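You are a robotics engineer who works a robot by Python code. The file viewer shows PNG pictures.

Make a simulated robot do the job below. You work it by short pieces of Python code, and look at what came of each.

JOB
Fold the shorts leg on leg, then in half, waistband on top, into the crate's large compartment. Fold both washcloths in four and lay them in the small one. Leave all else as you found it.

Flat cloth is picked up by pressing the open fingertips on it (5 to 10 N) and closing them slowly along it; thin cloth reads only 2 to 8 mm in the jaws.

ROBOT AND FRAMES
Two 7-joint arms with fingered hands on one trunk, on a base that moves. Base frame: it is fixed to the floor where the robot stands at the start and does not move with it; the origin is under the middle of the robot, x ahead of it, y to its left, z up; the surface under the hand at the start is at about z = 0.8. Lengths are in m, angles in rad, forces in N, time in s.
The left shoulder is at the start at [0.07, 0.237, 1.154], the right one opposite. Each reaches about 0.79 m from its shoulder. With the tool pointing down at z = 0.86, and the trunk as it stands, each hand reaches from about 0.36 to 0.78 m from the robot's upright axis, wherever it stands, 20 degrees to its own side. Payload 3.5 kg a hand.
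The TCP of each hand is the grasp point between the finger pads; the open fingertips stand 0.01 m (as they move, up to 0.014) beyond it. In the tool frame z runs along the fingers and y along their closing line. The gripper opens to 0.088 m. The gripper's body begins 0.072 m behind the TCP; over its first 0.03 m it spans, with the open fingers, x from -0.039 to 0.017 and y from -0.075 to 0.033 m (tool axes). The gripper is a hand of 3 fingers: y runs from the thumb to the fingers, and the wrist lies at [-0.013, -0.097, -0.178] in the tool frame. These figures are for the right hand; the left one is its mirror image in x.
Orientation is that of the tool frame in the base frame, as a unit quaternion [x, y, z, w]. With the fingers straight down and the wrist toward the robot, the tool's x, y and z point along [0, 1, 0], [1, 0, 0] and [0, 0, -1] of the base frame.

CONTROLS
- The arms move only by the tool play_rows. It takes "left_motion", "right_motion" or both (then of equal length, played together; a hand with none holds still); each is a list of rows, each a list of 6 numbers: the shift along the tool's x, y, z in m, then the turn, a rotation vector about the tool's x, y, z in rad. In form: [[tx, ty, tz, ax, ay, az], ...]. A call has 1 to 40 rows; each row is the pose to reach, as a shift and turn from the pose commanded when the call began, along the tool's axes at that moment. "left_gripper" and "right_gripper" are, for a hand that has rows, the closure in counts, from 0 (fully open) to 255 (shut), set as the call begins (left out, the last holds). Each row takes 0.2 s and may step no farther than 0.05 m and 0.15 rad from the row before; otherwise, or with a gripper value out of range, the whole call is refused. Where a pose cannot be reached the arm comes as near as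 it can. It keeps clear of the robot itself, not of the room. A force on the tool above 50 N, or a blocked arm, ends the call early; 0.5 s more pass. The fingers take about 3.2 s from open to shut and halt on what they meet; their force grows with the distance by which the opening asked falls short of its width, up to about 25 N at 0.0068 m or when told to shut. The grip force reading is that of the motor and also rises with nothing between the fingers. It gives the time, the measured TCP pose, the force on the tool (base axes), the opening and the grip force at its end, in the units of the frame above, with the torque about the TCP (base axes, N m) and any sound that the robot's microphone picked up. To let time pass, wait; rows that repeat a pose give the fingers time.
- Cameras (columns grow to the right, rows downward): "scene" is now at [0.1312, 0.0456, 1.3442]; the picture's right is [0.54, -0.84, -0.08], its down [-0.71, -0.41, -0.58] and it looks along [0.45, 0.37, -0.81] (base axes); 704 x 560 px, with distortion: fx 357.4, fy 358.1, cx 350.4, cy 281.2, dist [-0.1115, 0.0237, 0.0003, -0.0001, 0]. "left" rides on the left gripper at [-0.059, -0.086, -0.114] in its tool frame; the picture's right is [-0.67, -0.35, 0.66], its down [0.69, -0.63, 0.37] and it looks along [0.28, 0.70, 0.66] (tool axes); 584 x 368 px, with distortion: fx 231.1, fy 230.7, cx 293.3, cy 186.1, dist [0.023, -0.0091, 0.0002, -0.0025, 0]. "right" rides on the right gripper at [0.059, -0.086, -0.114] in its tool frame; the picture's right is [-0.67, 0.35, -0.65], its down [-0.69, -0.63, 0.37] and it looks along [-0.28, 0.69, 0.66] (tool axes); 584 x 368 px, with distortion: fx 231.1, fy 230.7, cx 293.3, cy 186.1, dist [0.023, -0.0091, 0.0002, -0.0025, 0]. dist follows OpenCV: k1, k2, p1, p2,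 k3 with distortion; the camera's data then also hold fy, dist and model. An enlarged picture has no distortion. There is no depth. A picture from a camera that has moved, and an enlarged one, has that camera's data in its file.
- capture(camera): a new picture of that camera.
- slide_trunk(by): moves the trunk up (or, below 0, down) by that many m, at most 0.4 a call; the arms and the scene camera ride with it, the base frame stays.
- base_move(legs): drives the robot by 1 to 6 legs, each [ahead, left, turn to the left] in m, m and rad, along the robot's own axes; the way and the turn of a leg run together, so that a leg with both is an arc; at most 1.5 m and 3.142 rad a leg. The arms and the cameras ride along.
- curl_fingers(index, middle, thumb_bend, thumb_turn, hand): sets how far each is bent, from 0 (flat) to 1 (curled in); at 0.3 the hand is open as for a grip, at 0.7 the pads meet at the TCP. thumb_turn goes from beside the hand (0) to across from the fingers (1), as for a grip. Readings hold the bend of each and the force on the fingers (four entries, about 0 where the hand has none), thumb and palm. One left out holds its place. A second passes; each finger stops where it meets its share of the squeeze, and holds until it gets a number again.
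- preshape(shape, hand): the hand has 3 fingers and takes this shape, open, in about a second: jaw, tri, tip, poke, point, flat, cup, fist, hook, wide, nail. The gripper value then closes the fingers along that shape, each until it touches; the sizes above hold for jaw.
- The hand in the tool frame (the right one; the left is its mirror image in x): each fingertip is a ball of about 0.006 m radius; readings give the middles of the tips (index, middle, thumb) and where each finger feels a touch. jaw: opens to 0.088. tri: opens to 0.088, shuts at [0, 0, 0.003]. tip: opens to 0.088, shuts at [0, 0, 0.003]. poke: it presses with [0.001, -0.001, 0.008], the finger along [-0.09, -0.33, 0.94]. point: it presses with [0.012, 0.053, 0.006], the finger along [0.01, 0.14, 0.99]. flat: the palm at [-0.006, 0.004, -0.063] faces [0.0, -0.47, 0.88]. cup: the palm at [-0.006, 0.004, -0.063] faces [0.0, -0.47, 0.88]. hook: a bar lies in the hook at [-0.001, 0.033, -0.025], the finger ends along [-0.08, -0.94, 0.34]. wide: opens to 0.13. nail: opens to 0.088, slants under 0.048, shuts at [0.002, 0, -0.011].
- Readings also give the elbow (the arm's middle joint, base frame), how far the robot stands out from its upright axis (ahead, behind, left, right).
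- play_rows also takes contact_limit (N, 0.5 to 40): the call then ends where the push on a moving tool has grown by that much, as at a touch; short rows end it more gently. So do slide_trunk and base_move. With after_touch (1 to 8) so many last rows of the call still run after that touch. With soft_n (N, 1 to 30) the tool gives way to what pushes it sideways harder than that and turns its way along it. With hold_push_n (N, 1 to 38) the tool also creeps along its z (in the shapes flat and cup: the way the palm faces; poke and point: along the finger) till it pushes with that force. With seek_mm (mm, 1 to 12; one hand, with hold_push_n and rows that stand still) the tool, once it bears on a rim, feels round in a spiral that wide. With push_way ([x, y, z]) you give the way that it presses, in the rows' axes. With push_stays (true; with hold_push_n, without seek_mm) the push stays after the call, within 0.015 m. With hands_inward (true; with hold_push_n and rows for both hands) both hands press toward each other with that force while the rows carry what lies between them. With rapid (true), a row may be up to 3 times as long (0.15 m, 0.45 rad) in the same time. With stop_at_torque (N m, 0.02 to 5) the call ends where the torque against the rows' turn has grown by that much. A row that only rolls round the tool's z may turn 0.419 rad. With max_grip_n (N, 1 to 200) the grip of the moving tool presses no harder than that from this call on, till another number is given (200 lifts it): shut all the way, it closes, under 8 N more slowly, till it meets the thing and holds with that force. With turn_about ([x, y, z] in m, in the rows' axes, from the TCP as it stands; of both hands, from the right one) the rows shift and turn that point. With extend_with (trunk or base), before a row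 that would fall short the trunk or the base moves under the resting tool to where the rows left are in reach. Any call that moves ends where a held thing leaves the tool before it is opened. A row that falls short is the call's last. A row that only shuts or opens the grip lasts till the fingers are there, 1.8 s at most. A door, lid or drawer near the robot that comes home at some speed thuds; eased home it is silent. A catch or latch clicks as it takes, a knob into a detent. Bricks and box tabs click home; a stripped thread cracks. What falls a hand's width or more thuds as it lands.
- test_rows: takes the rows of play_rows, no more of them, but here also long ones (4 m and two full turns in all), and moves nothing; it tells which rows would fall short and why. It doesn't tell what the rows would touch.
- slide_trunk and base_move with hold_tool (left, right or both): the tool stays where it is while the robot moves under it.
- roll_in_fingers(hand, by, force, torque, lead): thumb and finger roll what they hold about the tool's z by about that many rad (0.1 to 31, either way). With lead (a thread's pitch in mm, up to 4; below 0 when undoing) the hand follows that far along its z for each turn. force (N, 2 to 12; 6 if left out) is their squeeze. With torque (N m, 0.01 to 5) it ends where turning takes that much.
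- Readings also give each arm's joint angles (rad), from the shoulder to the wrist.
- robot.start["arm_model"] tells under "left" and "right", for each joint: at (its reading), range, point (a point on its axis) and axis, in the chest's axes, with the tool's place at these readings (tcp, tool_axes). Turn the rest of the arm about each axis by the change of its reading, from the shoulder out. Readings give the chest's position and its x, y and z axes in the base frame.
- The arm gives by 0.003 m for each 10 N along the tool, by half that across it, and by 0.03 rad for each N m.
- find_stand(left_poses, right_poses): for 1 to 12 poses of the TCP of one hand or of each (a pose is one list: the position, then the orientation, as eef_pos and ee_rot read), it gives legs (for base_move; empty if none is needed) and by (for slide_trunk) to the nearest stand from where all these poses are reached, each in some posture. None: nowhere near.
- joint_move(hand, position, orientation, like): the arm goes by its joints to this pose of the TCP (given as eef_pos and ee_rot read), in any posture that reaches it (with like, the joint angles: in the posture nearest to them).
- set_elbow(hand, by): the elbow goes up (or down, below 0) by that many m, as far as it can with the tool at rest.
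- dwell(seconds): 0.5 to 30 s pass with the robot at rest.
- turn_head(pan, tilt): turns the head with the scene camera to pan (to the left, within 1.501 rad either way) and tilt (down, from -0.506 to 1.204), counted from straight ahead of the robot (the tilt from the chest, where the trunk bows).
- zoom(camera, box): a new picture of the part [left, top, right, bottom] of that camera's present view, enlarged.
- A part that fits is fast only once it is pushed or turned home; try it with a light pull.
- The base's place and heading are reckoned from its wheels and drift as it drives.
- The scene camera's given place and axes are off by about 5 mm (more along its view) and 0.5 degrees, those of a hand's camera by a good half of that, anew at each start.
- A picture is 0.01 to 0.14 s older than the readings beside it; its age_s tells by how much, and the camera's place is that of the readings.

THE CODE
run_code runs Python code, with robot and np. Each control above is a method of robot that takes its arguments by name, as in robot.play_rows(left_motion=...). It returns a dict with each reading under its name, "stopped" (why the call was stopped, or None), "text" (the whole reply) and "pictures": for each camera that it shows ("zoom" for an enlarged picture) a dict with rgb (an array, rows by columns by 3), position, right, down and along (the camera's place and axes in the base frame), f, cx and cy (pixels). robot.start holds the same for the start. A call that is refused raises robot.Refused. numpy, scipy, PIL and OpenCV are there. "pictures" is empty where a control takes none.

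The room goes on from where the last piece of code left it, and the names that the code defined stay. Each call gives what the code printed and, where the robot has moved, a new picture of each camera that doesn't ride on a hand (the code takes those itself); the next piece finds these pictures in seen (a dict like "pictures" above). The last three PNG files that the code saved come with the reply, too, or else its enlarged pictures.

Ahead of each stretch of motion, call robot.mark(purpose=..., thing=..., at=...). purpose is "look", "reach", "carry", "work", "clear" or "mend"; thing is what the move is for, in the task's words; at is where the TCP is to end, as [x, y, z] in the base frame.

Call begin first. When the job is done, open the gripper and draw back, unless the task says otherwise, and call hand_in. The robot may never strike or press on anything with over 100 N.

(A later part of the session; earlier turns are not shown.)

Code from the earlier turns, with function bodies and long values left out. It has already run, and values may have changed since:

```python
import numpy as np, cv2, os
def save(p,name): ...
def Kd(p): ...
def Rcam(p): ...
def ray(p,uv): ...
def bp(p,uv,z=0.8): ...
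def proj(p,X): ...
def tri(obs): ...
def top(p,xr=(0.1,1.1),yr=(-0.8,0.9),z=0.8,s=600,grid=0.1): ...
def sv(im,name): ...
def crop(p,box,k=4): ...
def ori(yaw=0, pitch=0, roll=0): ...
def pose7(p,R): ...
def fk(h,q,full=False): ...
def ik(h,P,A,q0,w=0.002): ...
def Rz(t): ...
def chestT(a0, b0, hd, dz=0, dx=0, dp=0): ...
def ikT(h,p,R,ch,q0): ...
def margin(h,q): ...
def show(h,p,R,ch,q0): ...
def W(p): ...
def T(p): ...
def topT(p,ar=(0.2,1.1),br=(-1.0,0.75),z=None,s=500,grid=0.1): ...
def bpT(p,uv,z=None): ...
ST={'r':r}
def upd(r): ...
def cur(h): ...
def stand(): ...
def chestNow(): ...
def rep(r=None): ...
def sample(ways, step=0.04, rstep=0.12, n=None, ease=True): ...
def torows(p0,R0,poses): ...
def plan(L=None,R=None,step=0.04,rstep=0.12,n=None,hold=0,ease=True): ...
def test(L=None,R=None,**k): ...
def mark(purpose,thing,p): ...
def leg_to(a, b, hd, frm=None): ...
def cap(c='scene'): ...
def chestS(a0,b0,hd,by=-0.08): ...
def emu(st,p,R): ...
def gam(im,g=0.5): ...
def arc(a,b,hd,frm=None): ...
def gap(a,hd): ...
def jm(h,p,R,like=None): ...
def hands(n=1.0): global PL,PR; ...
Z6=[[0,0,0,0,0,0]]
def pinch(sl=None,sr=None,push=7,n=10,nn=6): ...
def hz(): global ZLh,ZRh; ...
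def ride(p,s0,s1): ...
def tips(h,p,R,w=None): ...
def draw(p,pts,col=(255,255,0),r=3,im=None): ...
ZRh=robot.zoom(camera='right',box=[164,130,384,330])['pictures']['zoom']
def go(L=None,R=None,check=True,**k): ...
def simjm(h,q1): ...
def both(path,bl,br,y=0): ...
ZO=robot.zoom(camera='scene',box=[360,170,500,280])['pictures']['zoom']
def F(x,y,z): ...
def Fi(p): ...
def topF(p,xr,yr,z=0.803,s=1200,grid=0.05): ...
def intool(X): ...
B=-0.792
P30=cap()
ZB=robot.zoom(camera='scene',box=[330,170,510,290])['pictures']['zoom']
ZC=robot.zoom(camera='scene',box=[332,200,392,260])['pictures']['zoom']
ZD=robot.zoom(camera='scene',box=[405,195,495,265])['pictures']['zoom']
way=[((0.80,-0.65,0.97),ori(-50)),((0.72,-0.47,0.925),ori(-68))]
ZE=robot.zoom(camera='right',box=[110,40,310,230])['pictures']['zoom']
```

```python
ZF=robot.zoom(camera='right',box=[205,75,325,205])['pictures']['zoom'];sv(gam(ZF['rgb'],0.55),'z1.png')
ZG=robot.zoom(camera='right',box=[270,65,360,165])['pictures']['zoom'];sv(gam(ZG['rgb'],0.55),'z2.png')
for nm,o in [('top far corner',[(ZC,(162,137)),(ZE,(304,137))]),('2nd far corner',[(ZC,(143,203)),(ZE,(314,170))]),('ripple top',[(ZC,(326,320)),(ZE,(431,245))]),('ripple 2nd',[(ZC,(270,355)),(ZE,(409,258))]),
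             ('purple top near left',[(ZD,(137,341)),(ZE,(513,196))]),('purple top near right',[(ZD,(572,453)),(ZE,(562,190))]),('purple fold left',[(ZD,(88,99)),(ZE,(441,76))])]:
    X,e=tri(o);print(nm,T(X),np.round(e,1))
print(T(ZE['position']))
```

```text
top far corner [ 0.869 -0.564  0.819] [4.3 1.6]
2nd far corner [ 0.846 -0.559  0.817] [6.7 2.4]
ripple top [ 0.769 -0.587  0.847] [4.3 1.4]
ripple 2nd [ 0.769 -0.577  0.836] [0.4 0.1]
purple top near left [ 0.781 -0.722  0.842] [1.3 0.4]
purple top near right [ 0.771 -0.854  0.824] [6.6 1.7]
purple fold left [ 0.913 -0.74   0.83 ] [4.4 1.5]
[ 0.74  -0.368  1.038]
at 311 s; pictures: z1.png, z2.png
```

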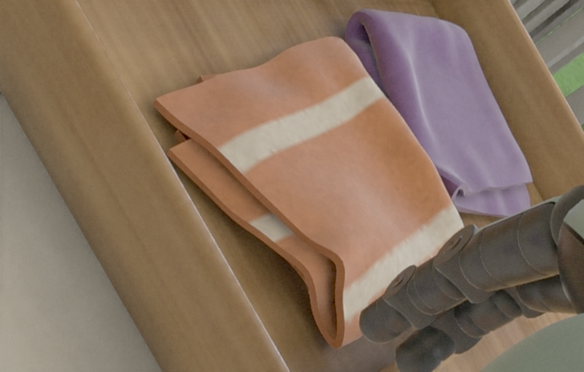

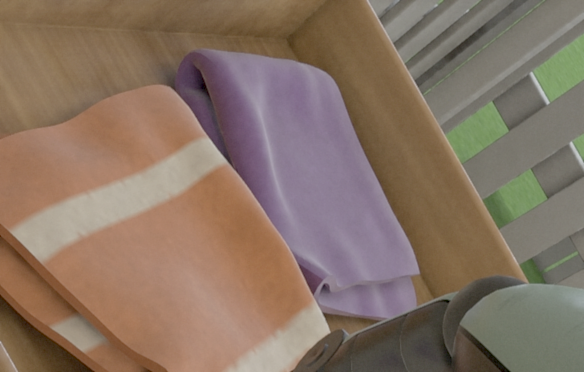

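```python
print('bottom corner',bpT(ZF,[(200,78)],0.811),'third',bpT(ZF,[(178,133)],0.814),'top',bpT(ZF,[(155,99)],0.819),'second',bpT(ZF,[(167,152)],0.817))
print('near end of the top half',bpT(ZF,[(338,345)],0.815),'floor seen under the arch',bpT(ZF,[(300,275),(305,300)],0.808))
ZH=robot.zoom(camera='right',box=[240,135,300,205])['pictures']['zoom'];sv(gam(ZH['rgb'],0.4),'z1.png')
sv(gam(topT(P30,(0.28,0.98),(-0.95,-0.45),z=0.815,s=1200,grid=0.05),0.75),'top.png')
```

```text
bottom corner [[ 0.885 -0.606  0.811]] third [[ 0.856 -0.572  0.814]] top [[ 0.871 -0.566  0.819]] second [[ 0.847 -0.558  0.817]]
near end of the top half [[ 0.736 -0.593  0.815]] floor seen under the arch [[ 0.776 -0.602  0.808]
 [ 0.763 -0.596  0.808]]
at 311 s; pictures: z1.png, top.png
```

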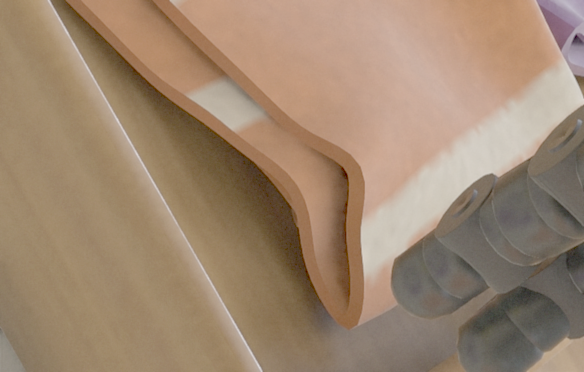

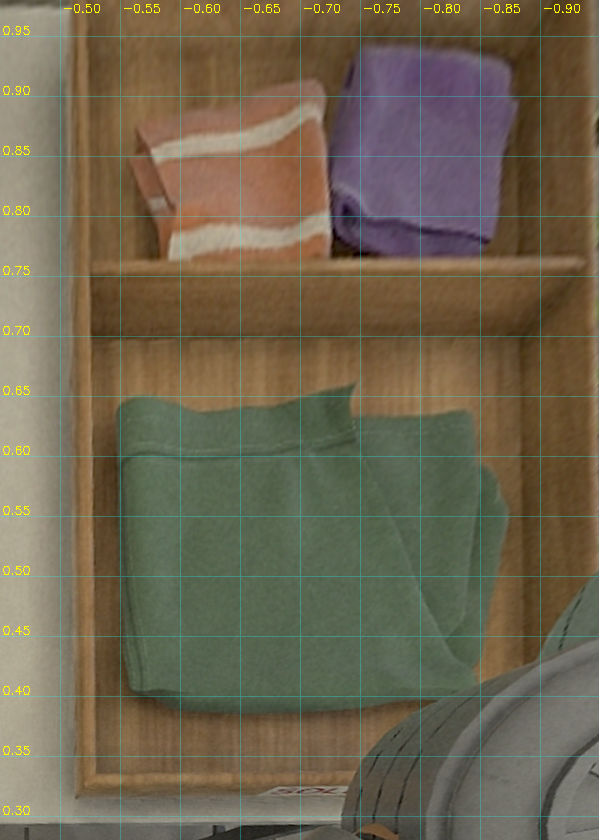

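```python
gO=np.array([0.795,-0.586,0.826]);oO=ori(90,-15)
ch=chestNow();q0=[1.0,1.3,-0.6,1.0,2.4,-1.6,-0.5]
for pp,o in [(gO,oO),((0.79,-0.60,0.95),ori(88,5)),((0.79,-0.535,1.085),ori(82,25)),((0.80,-0.62,1.0),ori(86,12)),((0.80,-0.69,0.94),ori(88,0)),((0.80,-0.58,0.83),ori(90,-22))]:
    show('right',pp,o,ch,q0)
mark('mend','orange washcloth',gO)
way=[((0.74,-0.52,0.95),ori(0,0)),((0.775,-0.565,0.925),ori(60,-8)),(gO+[0,0.006,0.05],oO)]
go(R=way,rg=128,rstep=0.14)
hands();hz()
tp=tips('right',gO,oO);print(tp)
sv(gam(np.hstack([draw(ZRh,tp,r=8),draw(ZF,tp,r=12)]),0.7),'hz.png')
```

```text
right [ 0.795 -0.586  0.826] err 0.000 0.00 m 0.64 q [ 1.12  1.22 -0.69  0.93  2.22 -1.68 -0.58] elb [ 0.54 -0.75  1.02] wr [ 0.81 -0.63  1.02]
right [ 0.79 -0.6   0.95] err 0.000 0.00 m 0.27 q [ 1.08  1.41 -0.49  0.97  2.59 -1.77 -0.57] elb [ 0.53 -0.79  1.06] wr [ 0.8  -0.71  1.12]
right [ 0.79  -0.535  1.085] err 0.000 0.00 m 0.22 q [ 1.23  1.42 -0.39  1.02  2.64 -1.6  -0.41] elb [ 0.53 -0.78  1.09] wr [ 0.78 -0.7   1.21]
right [ 0.8  -0.62  1.  ] err 0.000 0.00 m 0.16 q [ 1.16  1.43 -0.45  0.83  2.7  -1.87 -0.55] elb [ 0.53 -0.79  1.08] wr [ 0.8  -0.75  1.15]
right [ 0.8  -0.69  0.94] err 0.000 0.00 m 0.22 q [ 1.1   1.44 -0.51  0.73  2.64 -1.99 -0.68] elb [ 0.53 -0.8   1.07] wr [ 0.81 -0.79  1.12]
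right [ 0.8  -0.58  0.83] err 0.000 0.00 m 0.72 q [ 1.22  1.17 -0.77  0.87  2.15 -1.76 -0.51] elb [ 0.55 -0.72  1.03] wr [ 0.81 -0.6   1.03]
t 316.6 stopped: None stand [ 0.04  -0.515 34.521]
  left [0.291 0.009 0.931] yaw 22 z [-0.003 -0.003 -1.   ] F [ 0.408 -2.523 -0.4  ] w 0.0319 gf 0.1 ff [0.1, 0.0, 0.0, 0.0, 0.1, 0.0] 
     q [1.389, 1.719, -1.065, 2.196, 1.639, -1.126, 1.082] elb [-0.09   0.021  1.136]
  right [ 0.795 -0.58   0.875] yaw 90 z [-0.004 -0.258 -0.966] F [-0.644 -0.822 -1.   ] w 0.0432 gf 0.1 ff [0.0, 0.1, 0.0, 0.1, 0.0, 0.1] 
     q [1.616, 1.388, -1.559, 0.972, 2.665, -1.471, -0.73] elb [ 0.544 -0.744  1.112]
   ["right joints allow a turn about the tool's z of: [3.142, -0.349]"]
[[ 0.79  -0.561  0.816]
 [ 0.805 -0.561  0.817]
 [ 0.795 -0.614  0.832]]
at 317 s; pictures: scene, hands.png, hz.png
```

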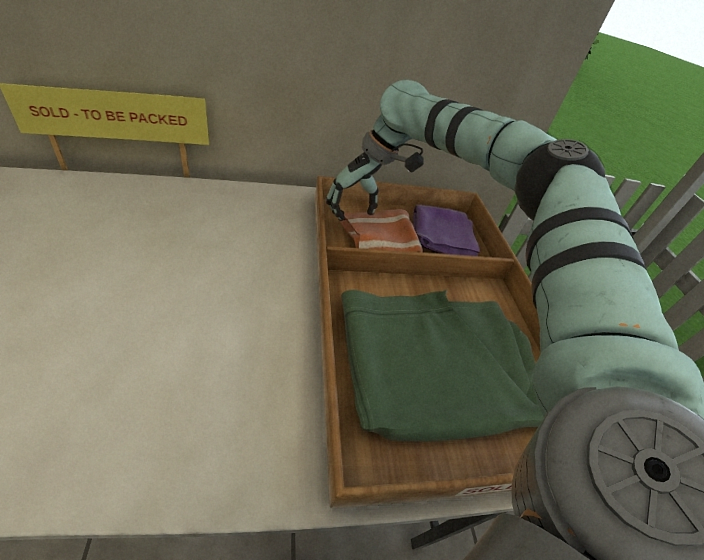

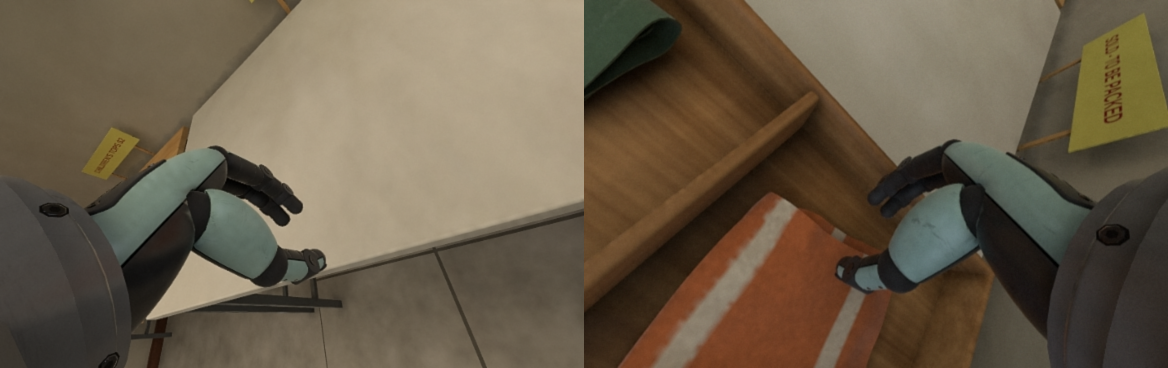

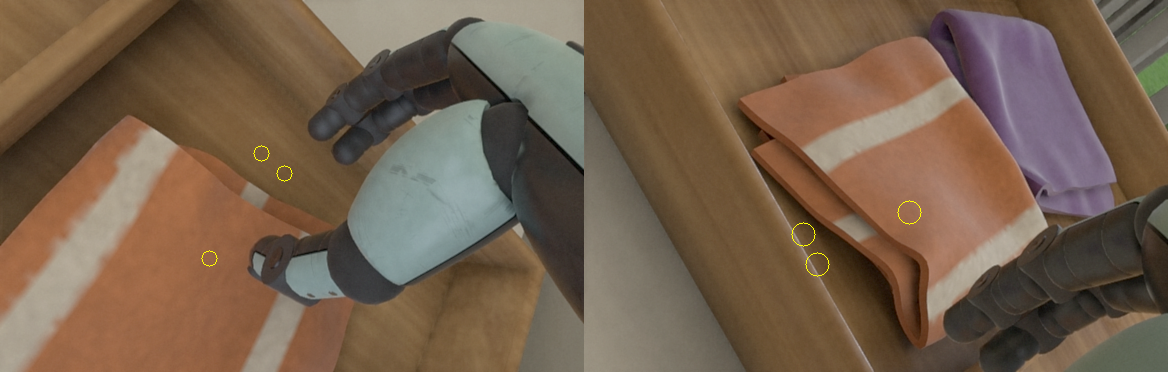

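```python
gO=np.array([0.797,-0.591,0.825])
go(R=[(gO+[0,0.003,0.02],oO),(gO,oO)],step=0.012,contact_limit=6)
hz();Z0=ZRh['rgb']
r=upd(robot.play_rows(right_motion=Z6*1,right_gripper=255));rep()
hz();Z1=ZRh['rgb']
go(R=[((0.797,-0.597,0.875),ori(90,-8))],step=0.012,quiet=True)
hz();hands()
ZS=robot.zoom(camera='scene',box=[320,170,440,270])['pictures']['zoom']
sv(gam(np.vstack([np.hstack([Z0,Z1]),np.hstack([ZRh['rgb'],cv2.resize(ZS['rgb'],(584,Z0.shape[0]))])]),0.7),'hz.png')
```

```text
t 319.2 stopped: None stand [ 0.04  -0.515 34.521]
  left [0.291 0.01  0.931] yaw 22 z [-0.003 -0.003 -1.   ] F [ 0.687 -2.632 -0.5  ] w 0.0319 gf 0.1 ff [0.1, 0.0, 0.0, 0.0, 0.0, 0.1] 
     q [1.386, 1.717, -1.066, 2.194, 1.637, -1.124, 1.082] elb [-0.09   0.021  1.136]
  right [ 0.797 -0.59   0.826] yaw 90 z [ 0.002 -0.259 -0.966] F [-0.442 -0.579  0.9  ] w 0.0435 gf 0.1 ff [0.1, 0.0, 0.1, 0.0, 0.1, 0.0] 
     q [1.431, 1.353, -1.405, 0.946, 2.58, -1.405, -0.792] elb [ 0.546 -0.748  1.08 ]
   ["right joints allow a turn about the tool's z of: [3.316, -0.349]"]
t 322.2 stopped: None stand [ 0.04  -0.515 34.521]
  left [0.291 0.01  0.931] yaw 22 z [-0.003 -0.003 -1.   ] F [ 0.65  -2.725 -0.5  ] w 0.0319 gf 0.0 ff [0.1, 0.0, 0.0, 0.0, 0.1, 0.0] 
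     q [1.386, 1.717, -1.066, 2.194, 1.637, -1.124, 1.082] elb [-0.09   0.021  1.136]
  right [ 0.797 -0.59   0.827] yaw 90 z [ 0.002 -0.259 -0.966] F [-1.329 -1.198  1.9  ] w 0.0 gf 24.5 ff [0.0, 0.0, 0.0, 0.1, 0.0, 0.0] 
     q [1.433, 1.351, -1.405, 0.944, 2.58, -1.407, -0.791] elb [ 0.546 -0.747  1.08 ]
   ["right joints allow a turn about the tool's z of: [3.316, -0.349]"]
at 324 s; pictures: scene, hands.png, hz.png
```

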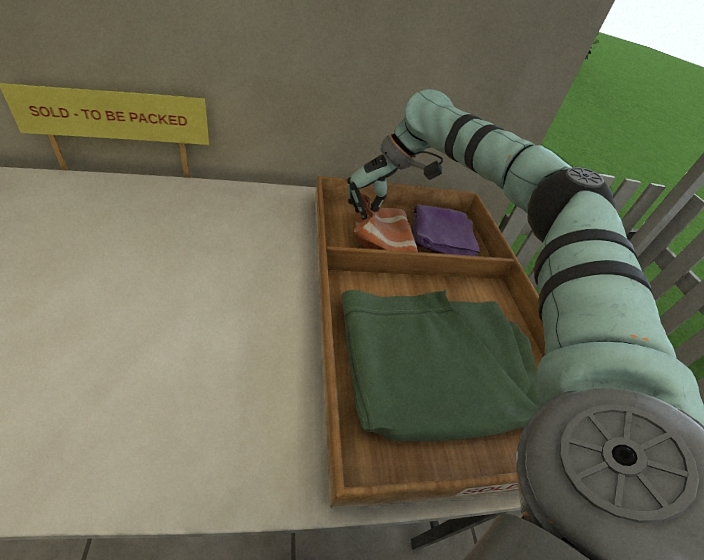

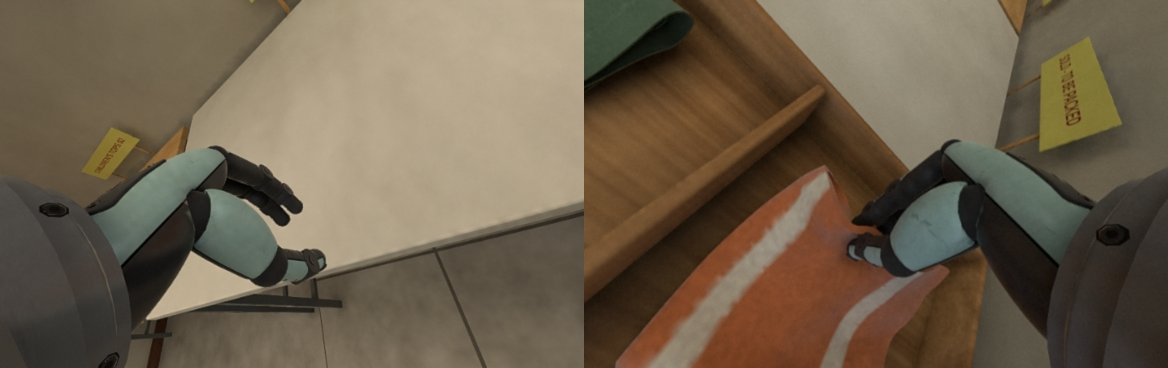

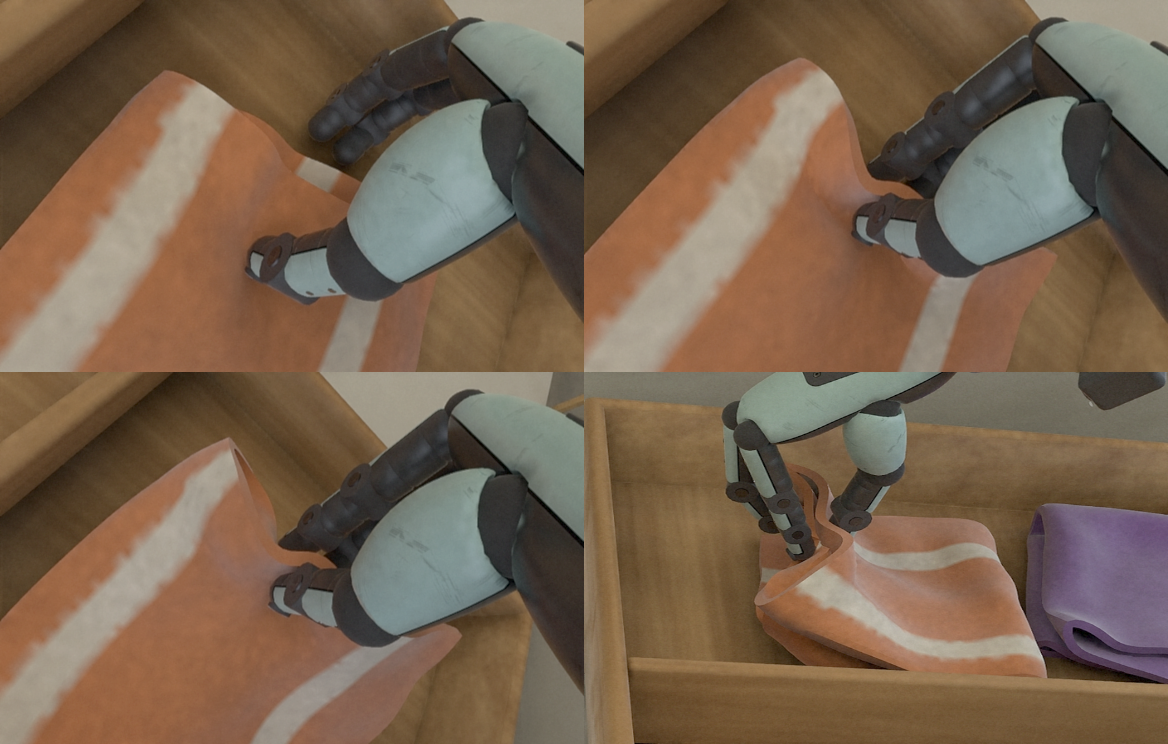

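```python
go(R=[((0.80,-0.63,0.915),ori(89,-4)),((0.803,-0.675,0.937),ori(88,0))],step=0.015)
hands()
ZS=robot.zoom(camera='scene',box=[330,150,460,270])['pictures']['zoom'];sv(gam(ZS['rgb'],0.7),'z1.png')
P31=cap()
sv(gam(np.hstack([topT(p,(0.68,0.96),(-0.78,-0.5),z=0.815,s=1800,grid=0.02) for p in (P31,PR)]),0.75),'top.png')
```

```text
t 326.9 stopped: None stand [ 0.04  -0.515 34.521]
  left [0.291 0.009 0.931] yaw 22 z [-0.003 -0.003 -1.   ] F [ 0.893 -2.928  0.5  ] w 0.0319 gf 0.0 ff [0.1, 0.1, 0.0, 0.0, 0.1, 0.1] 
     q [1.388, 1.717, -1.066, 2.194, 1.637, -1.124, 1.082] elb [-0.09   0.021  1.136]
  right [ 0.802 -0.675  0.937] yaw 88 z [-0.003 -0.004 -1.   ] F [-0.794 -0.656 -1.1  ] w 0.0 gf 24.4 ff [0.1, 0.0, 0.0, 0.2, 0.0, 0.0] 
     q [1.124, 1.457, -0.592, 0.773, 2.665, -1.922, -0.679] elb [ 0.525 -0.795  1.075]
   ["right joints allow a turn about the tool's z of: [2.967, -0.175]"]
at 327 s; pictures: scene, hands.png, z1.png, top.png
```

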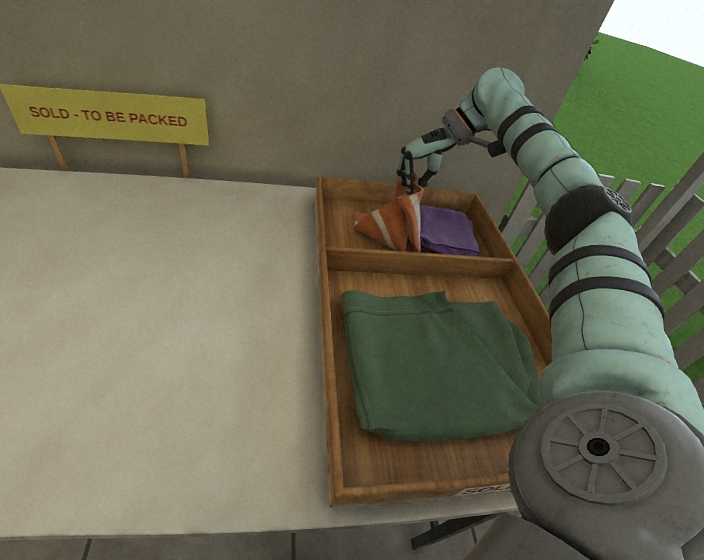

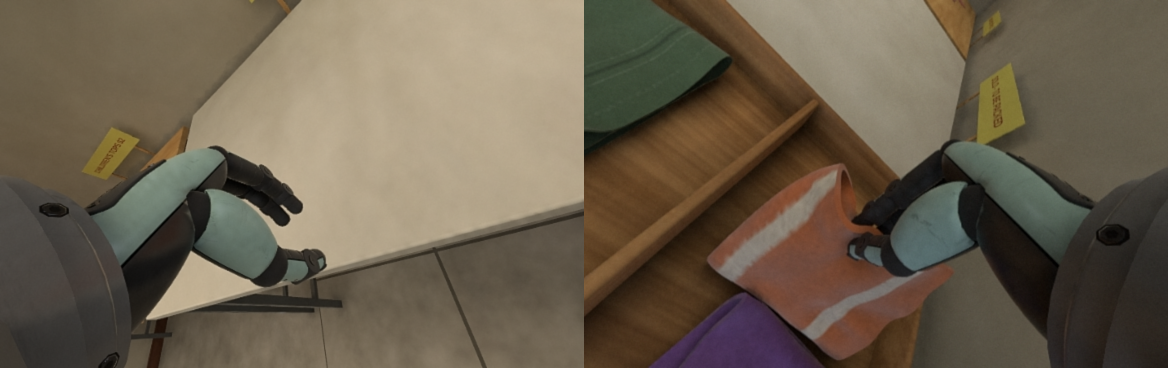

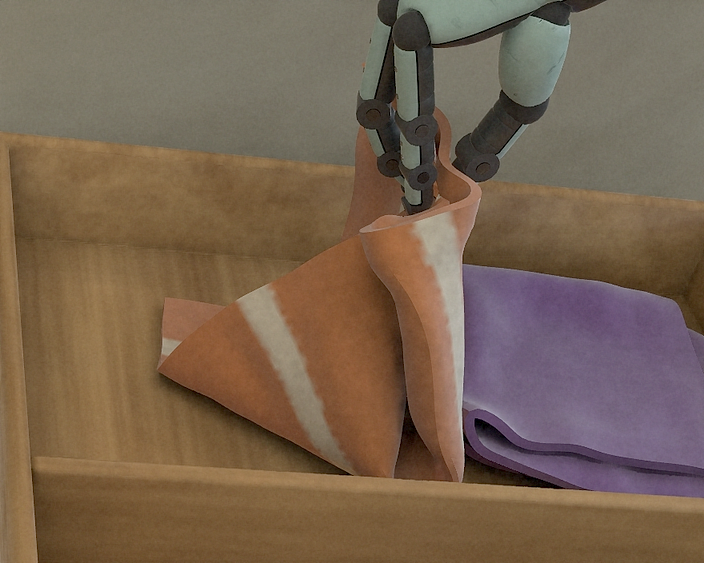

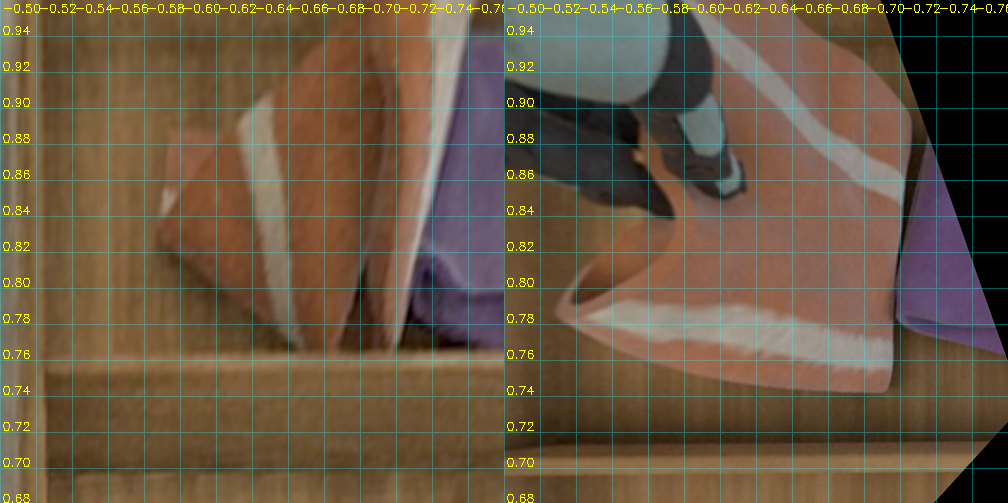

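```python
ZS=robot.zoom(camera='scene',box=[350,170,435,255])['pictures']['zoom'];sv(gam(ZS['rgb'],0.55),'z1.png')
ZR=robot.zoom(camera='right',box=[220,150,330,260])['pictures']['zoom'];sv(gam(ZR['rgb'],0.5),'z2.png')
ZR2=robot.zoom(camera='right',box=[110,140,390,368])['pictures']['zoom'];sv(gam(ZR2['rgb'],0.6),'z3.png')
```

```text
at 327 s; pictures: z1.png, z2.png, z3.png
```

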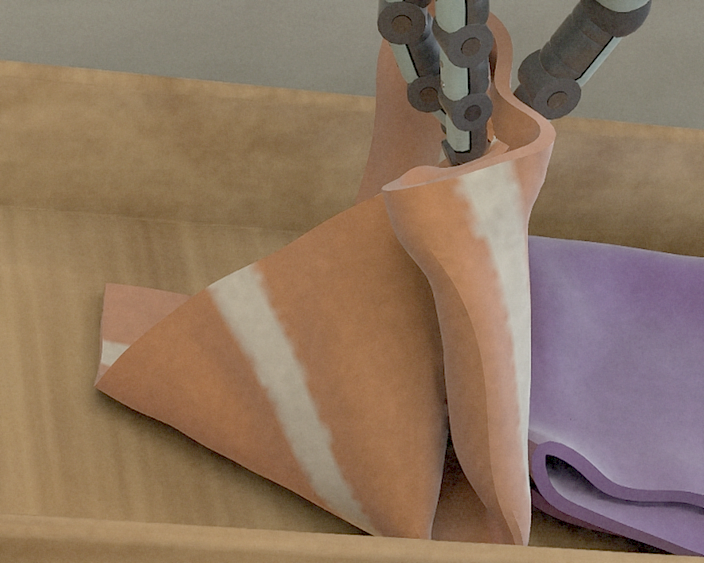

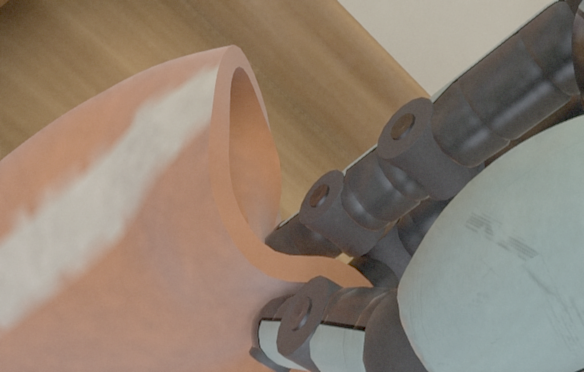

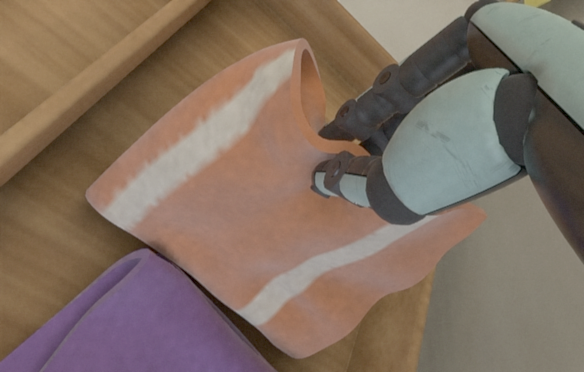

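```python
print(bpT(ZS,[(106,285),(97,385)],0.811))
go(R=[((0.80,-0.635,0.912),ori(89,-4)),((0.795,-0.605,0.875),ori(90,-8))],step=0.012,quiet=True)
Z0=robot.zoom(camera='scene',box=[335,180,435,260])['pictures']['zoom']
go(R=[((0.795,-0.594,0.85),ori(90,-12))],step=0.01)
Z1=robot.zoom(camera='scene',box=[335,180,435,260])['pictures']['zoom']
sv(gam(np.hstack([Z0['rgb'],Z1['rgb']]),0.6),'z1.png');hands()
```

```text
[[ 0.891 -0.597  0.811]
 [ 0.834 -0.588  0.811]]
t 331.1 stopped: None stand [ 0.04  -0.515 34.521]
  left [0.291 0.009 0.931] yaw 22 z [-0.003 -0.003 -1.   ] F [-0.516 -3.235 -1.1  ] w 0.0319 gf 0.1 ff [0.0, 0.0, 0.0, 0.0, 0.1, 0.1] 
     q [1.388, 1.719, -1.065, 2.196, 1.639, -1.126, 1.082] elb [-0.09   0.021  1.136]
  right [ 0.795 -0.593  0.85 ] yaw 90 z [ 0.001 -0.207 -0.978] F [-0.924 -0.712 -1.5  ] w 0.0 gf 24.4 ff [0.0, 0.1, 0.0, 0.0, 0.0, 0.0] 
     q [1.1, 1.281, -0.637, 0.967, 2.292, -1.719, -0.572] elb [ 0.538 -0.762  1.033]
   ["right joints allow a turn about the tool's z of: [2.618, -0.349]"]
at 331 s; pictures: scene, z1.png, hands.png
```

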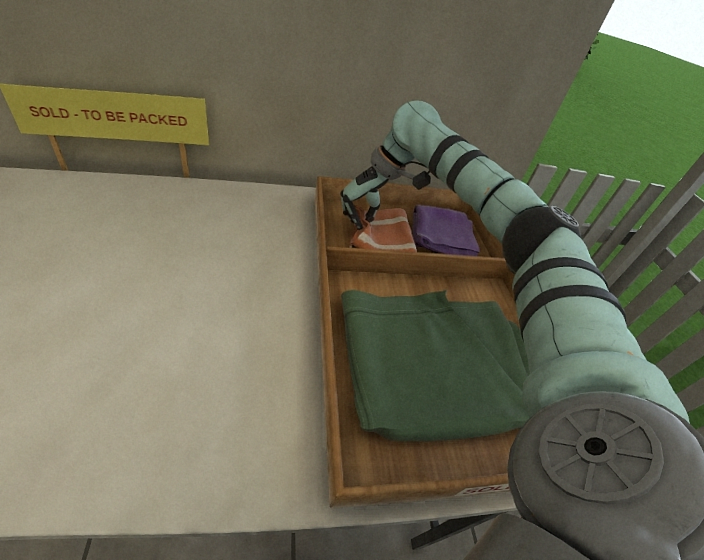

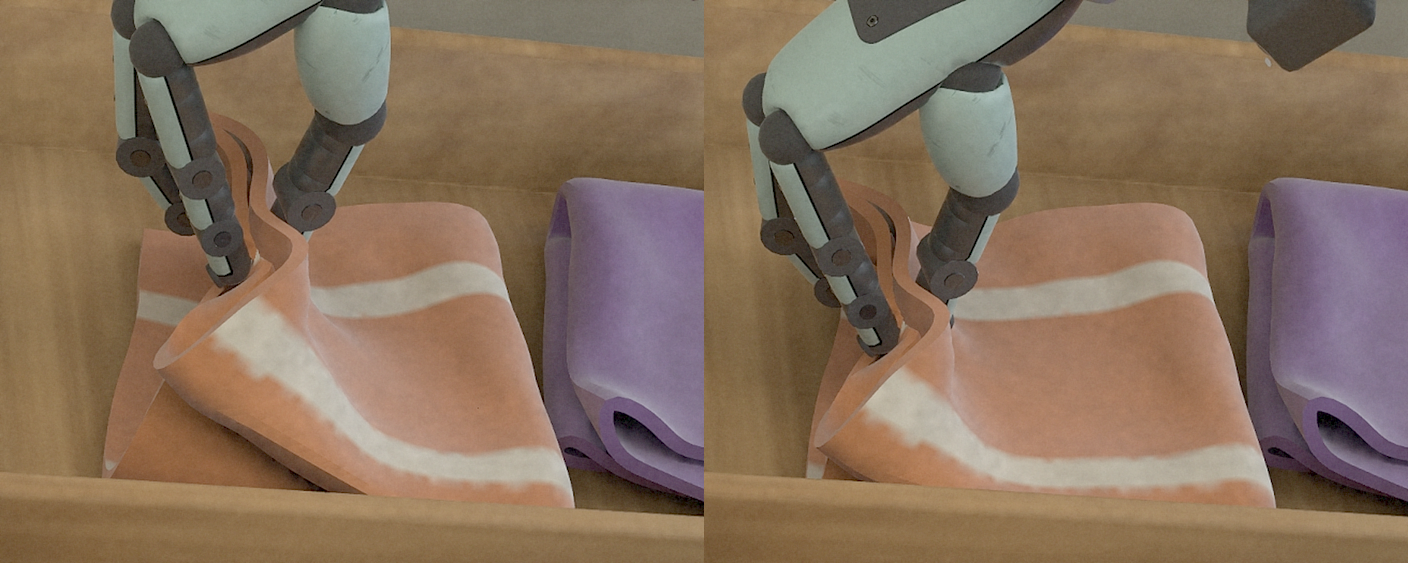

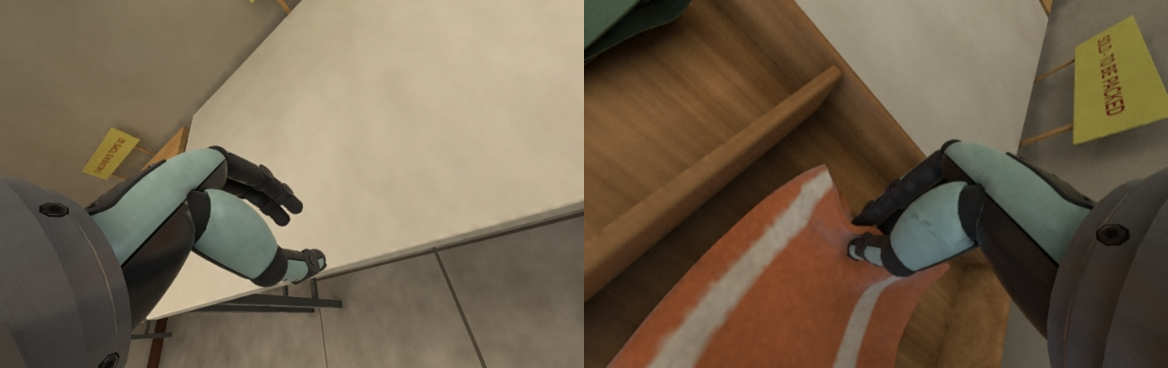

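```python
go(R=[((0.802,-0.603,0.84),ori(90,-16)),((0.806,-0.608,0.83),ori(90,-20))],step=0.008,quiet=True)
mark('clear','orange washcloth',(0.72,-0.58,0.97))
go(R=[((0.806,-0.605,0.836),ori(90,-20))],n=6,rg=130,ease=False,quiet=True)
Z0=robot.zoom(camera='scene',box=[335,180,435,260])['pictures']['zoom']
go(R=[((0.806,-0.595,0.875),ori(90,-16)),((0.80,-0.60,0.93),ori(80,-8))],step=0.016)
Z1=robot.zoom(camera='scene',box=[335,180,435,260])['pictures']['zoom']
sv(gam(np.hstack([Z0['rgb'],Z1['rgb']]),0.6),'z1.png');hands();P32=cap()
sv(gam(np.hstack([topT(p,(0.68,0.96),(-0.78,-0.5),z=0.82,s=1800,grid=0.02) for p in (P32,PR)]),0.75),'top.png')
```

```text
t 336.7 stopped: None stand [ 0.04  -0.515 34.521]
  left [0.291 0.009 0.931] yaw 22 z [-0.003 -0.003 -1.   ] F [-0.237 -3.344 -1.   ] w 0.0319 gf 0.1 ff [0.0, 0.1, 0.1, 0.0, 0.0, 0.0] 
     q [1.388, 1.719, -1.065, 2.194, 1.639, -1.126, 1.082] elb [-0.09   0.021  1.136]
  right [ 0.8  -0.6   0.93] yaw 80 z [-0.028 -0.137 -0.99 ] F [-0.535 -0.542 -1.4  ] w 0.0441 gf 0.0 ff [0.0, 0.0, 0.0, 0.1, 0.0, 0.0] 
     q [1.176, 1.384, -0.6, 1.005, 2.361, -1.773, -0.351] elb [ 0.534 -0.777  1.067]
   ["right joints allow a turn about the tool's z of: [2.618, -0.349]"]
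at 337 s; pictures: scene, z1.png, hands.png, top.png
```

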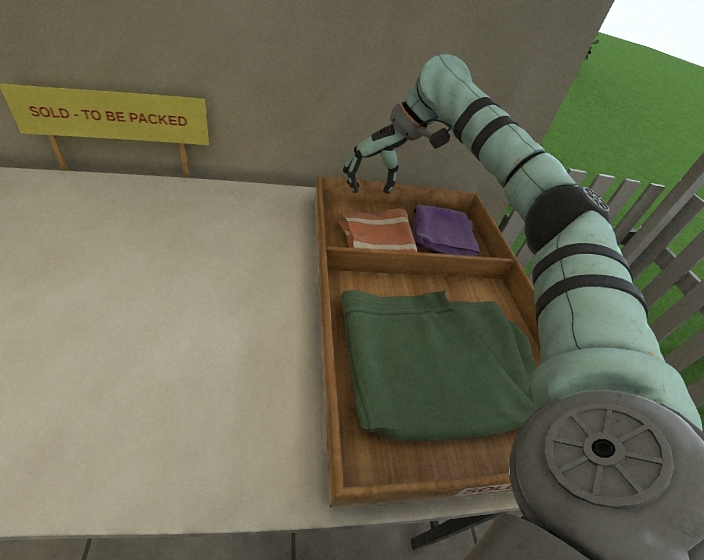

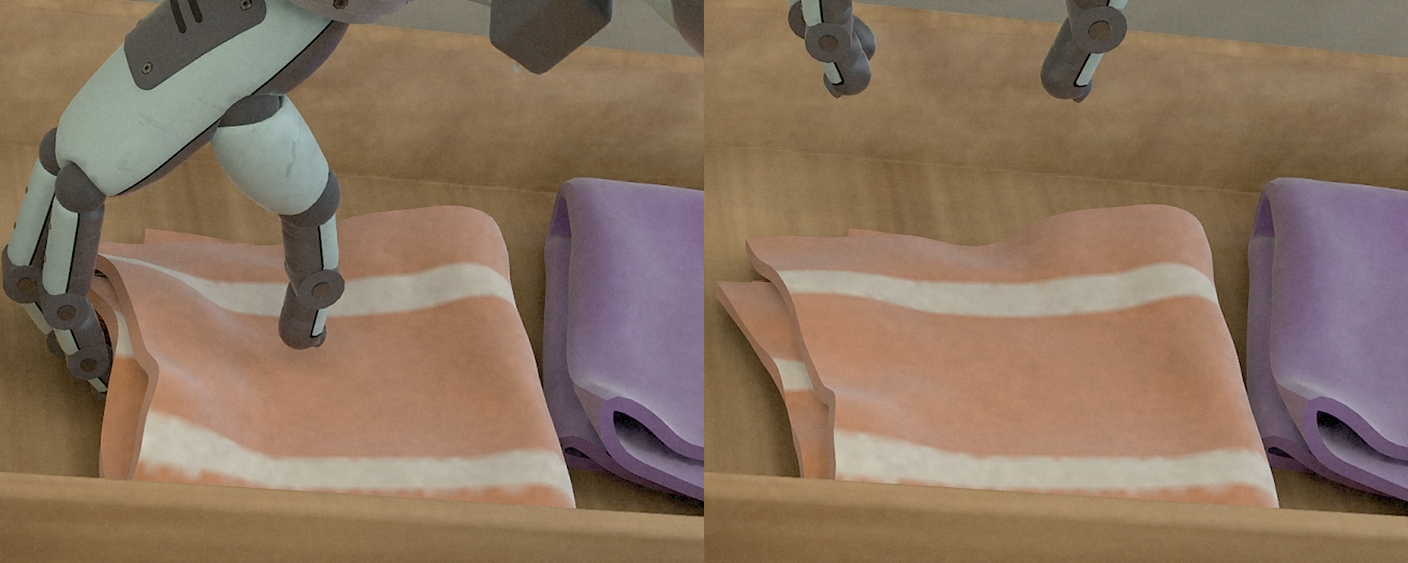

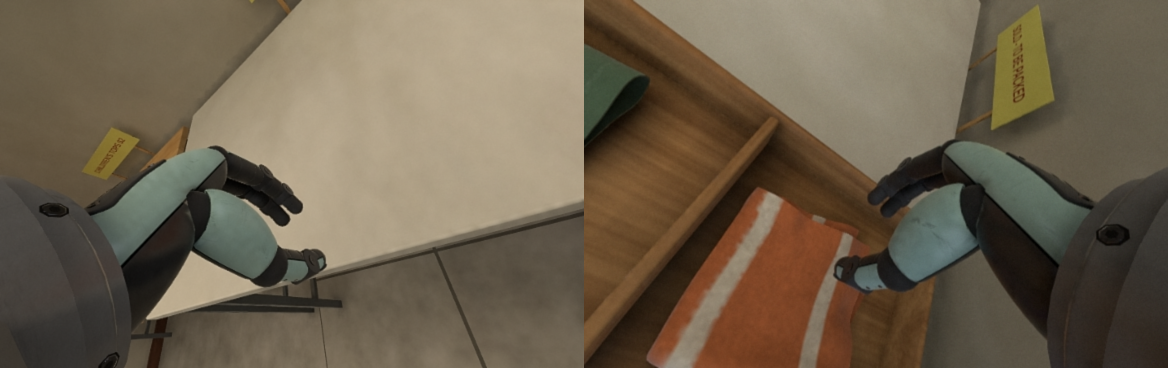

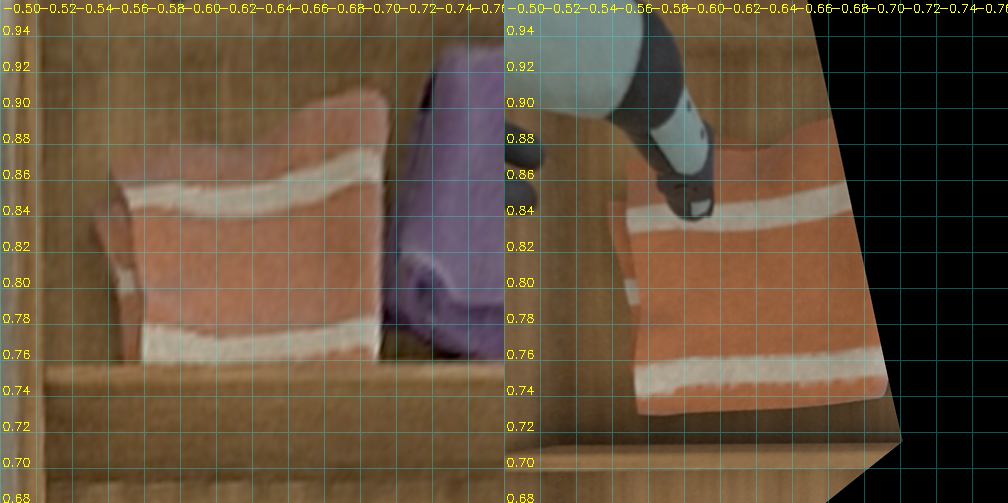

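```python
mark('clear','orange washcloth',(0.58,-0.42,0.99))
try:
    r=go(L=[((0.30,0.0,0.95),ori(22))],R=[((0.58,-0.42,0.99),ori(40))],lg=0,rg=0)
except Exception as e:
    print('ERR',e)
rep()
p=cap('scene'); save(p,'final_scene.png')
```

```text
t 339.6 stopped: None stand [ 0.04  -0.515 34.521]
  left [0.299 0.    0.95 ] yaw 22 z [-0.003 -0.003 -1.   ] F [ 2.056 -1.88  -0.3  ] w 0.0806 gf 0.0 ff [0.0, 0.0, 0.1, 0.1, 0.0, 0.0] 
     q [1.443, 1.689, -1.044, 2.19, 1.696, -1.21, 1.122] elb [-0.081  0.023  1.137]
  right [ 0.582 -0.419  0.99 ] yaw 40 z [-0.003 -0.    -1.   ] F [ 0.064 -1.207 -1.1  ] w 0.0818 gf 0.0 ff [0.0, 0.1, 0.0, 0.0, 0.0, 0.0] 
     q [1.417, 1.463, -0.77, 2.215, 1.812, -1.691, 1.55] elb [ 0.532 -0.775  1.111]
   ["left joints allow a turn about the tool's z of: [1.571, -1.222]", "right joints allow a turn about the tool's z of: [1.047, -1.745]"]
t 339.6 stopped: None stand [ 0.04  -0.515 34.521]
  left [0.299 0.    0.95 ] yaw 22 z [-0.003 -0.003 -1.   ] F [ 2.056 -1.88  -0.3  ] w 0.0806 gf 0.0 ff [0.0, 0.0, 0.1, 0.1, 0.0, 0.0] 
     q [1.443, 1.689, -1.044, 2.19, 1.696, -1.21, 1.122] elb [-0.081  0.023  1.137]
  right [ 0.582 -0.419  0.99 ] yaw 40 z [-0.003 -0.    -1.   ] F [ 0.064 -1.207 -1.1  ] w 0.0818 gf 0.0 ff [0.0, 0.1, 0.0, 0.0, 0.0, 0.0] 
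     q [1.417, 1.463, -0.77, 2.215, 1.812, -1.691, 1.55] elb [ 0.532 -0.775  1.111]
   ["left joints allow a turn about the tool's z of: [1.571, -1.222]", "right joints allow a turn about the tool's z of: [1.047, -1.745]"]
at 340 s; pictures: scene, final_scene.png
```

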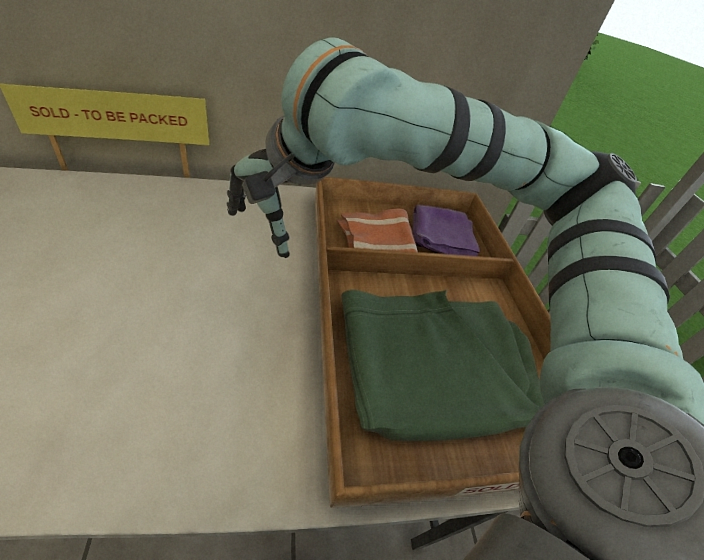

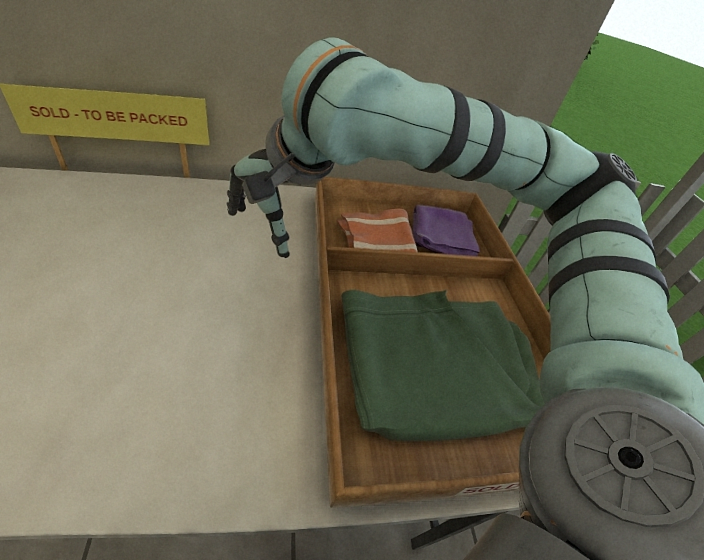

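```python
r=robot.zoom(camera='scene',box=[320,170,500,290]); save(r['pictures']['zoom'],'z1.png')
r=robot.zoom(camera='scene',box=[310,260,570,470]); save(r['pictures']['zoom'],'z2.png')
p=cap('right'); save(p,'z3.png')
```

```text
at 344 s; pictures: z1.png, z2.png, z3.png
```

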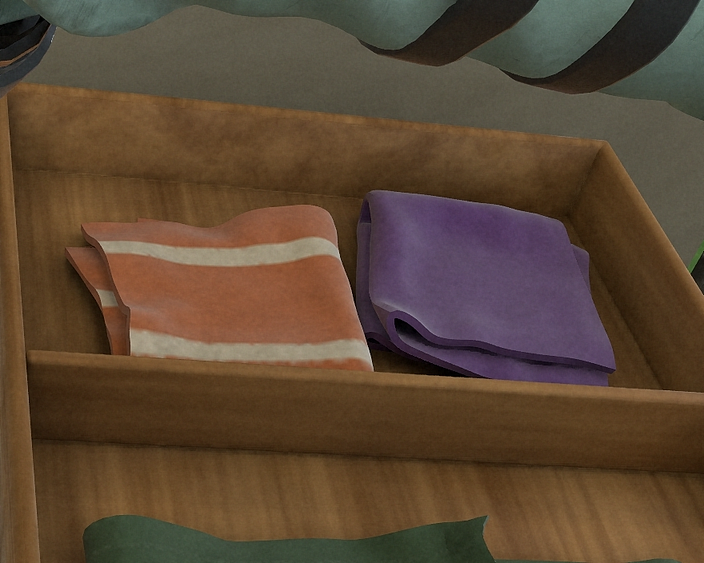

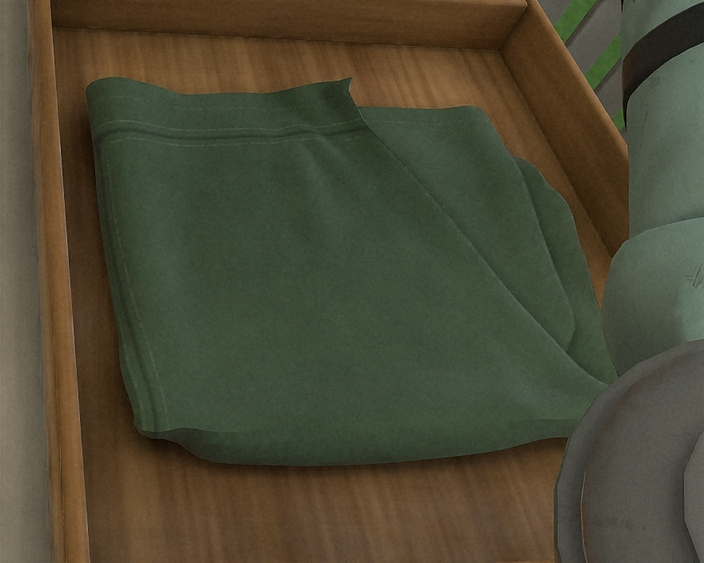

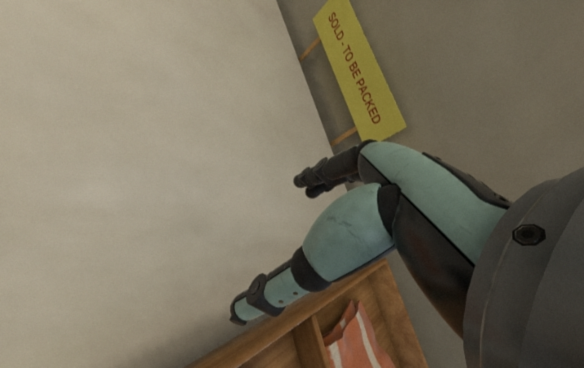

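Request:
hand_in()

```text
Handed in.
```

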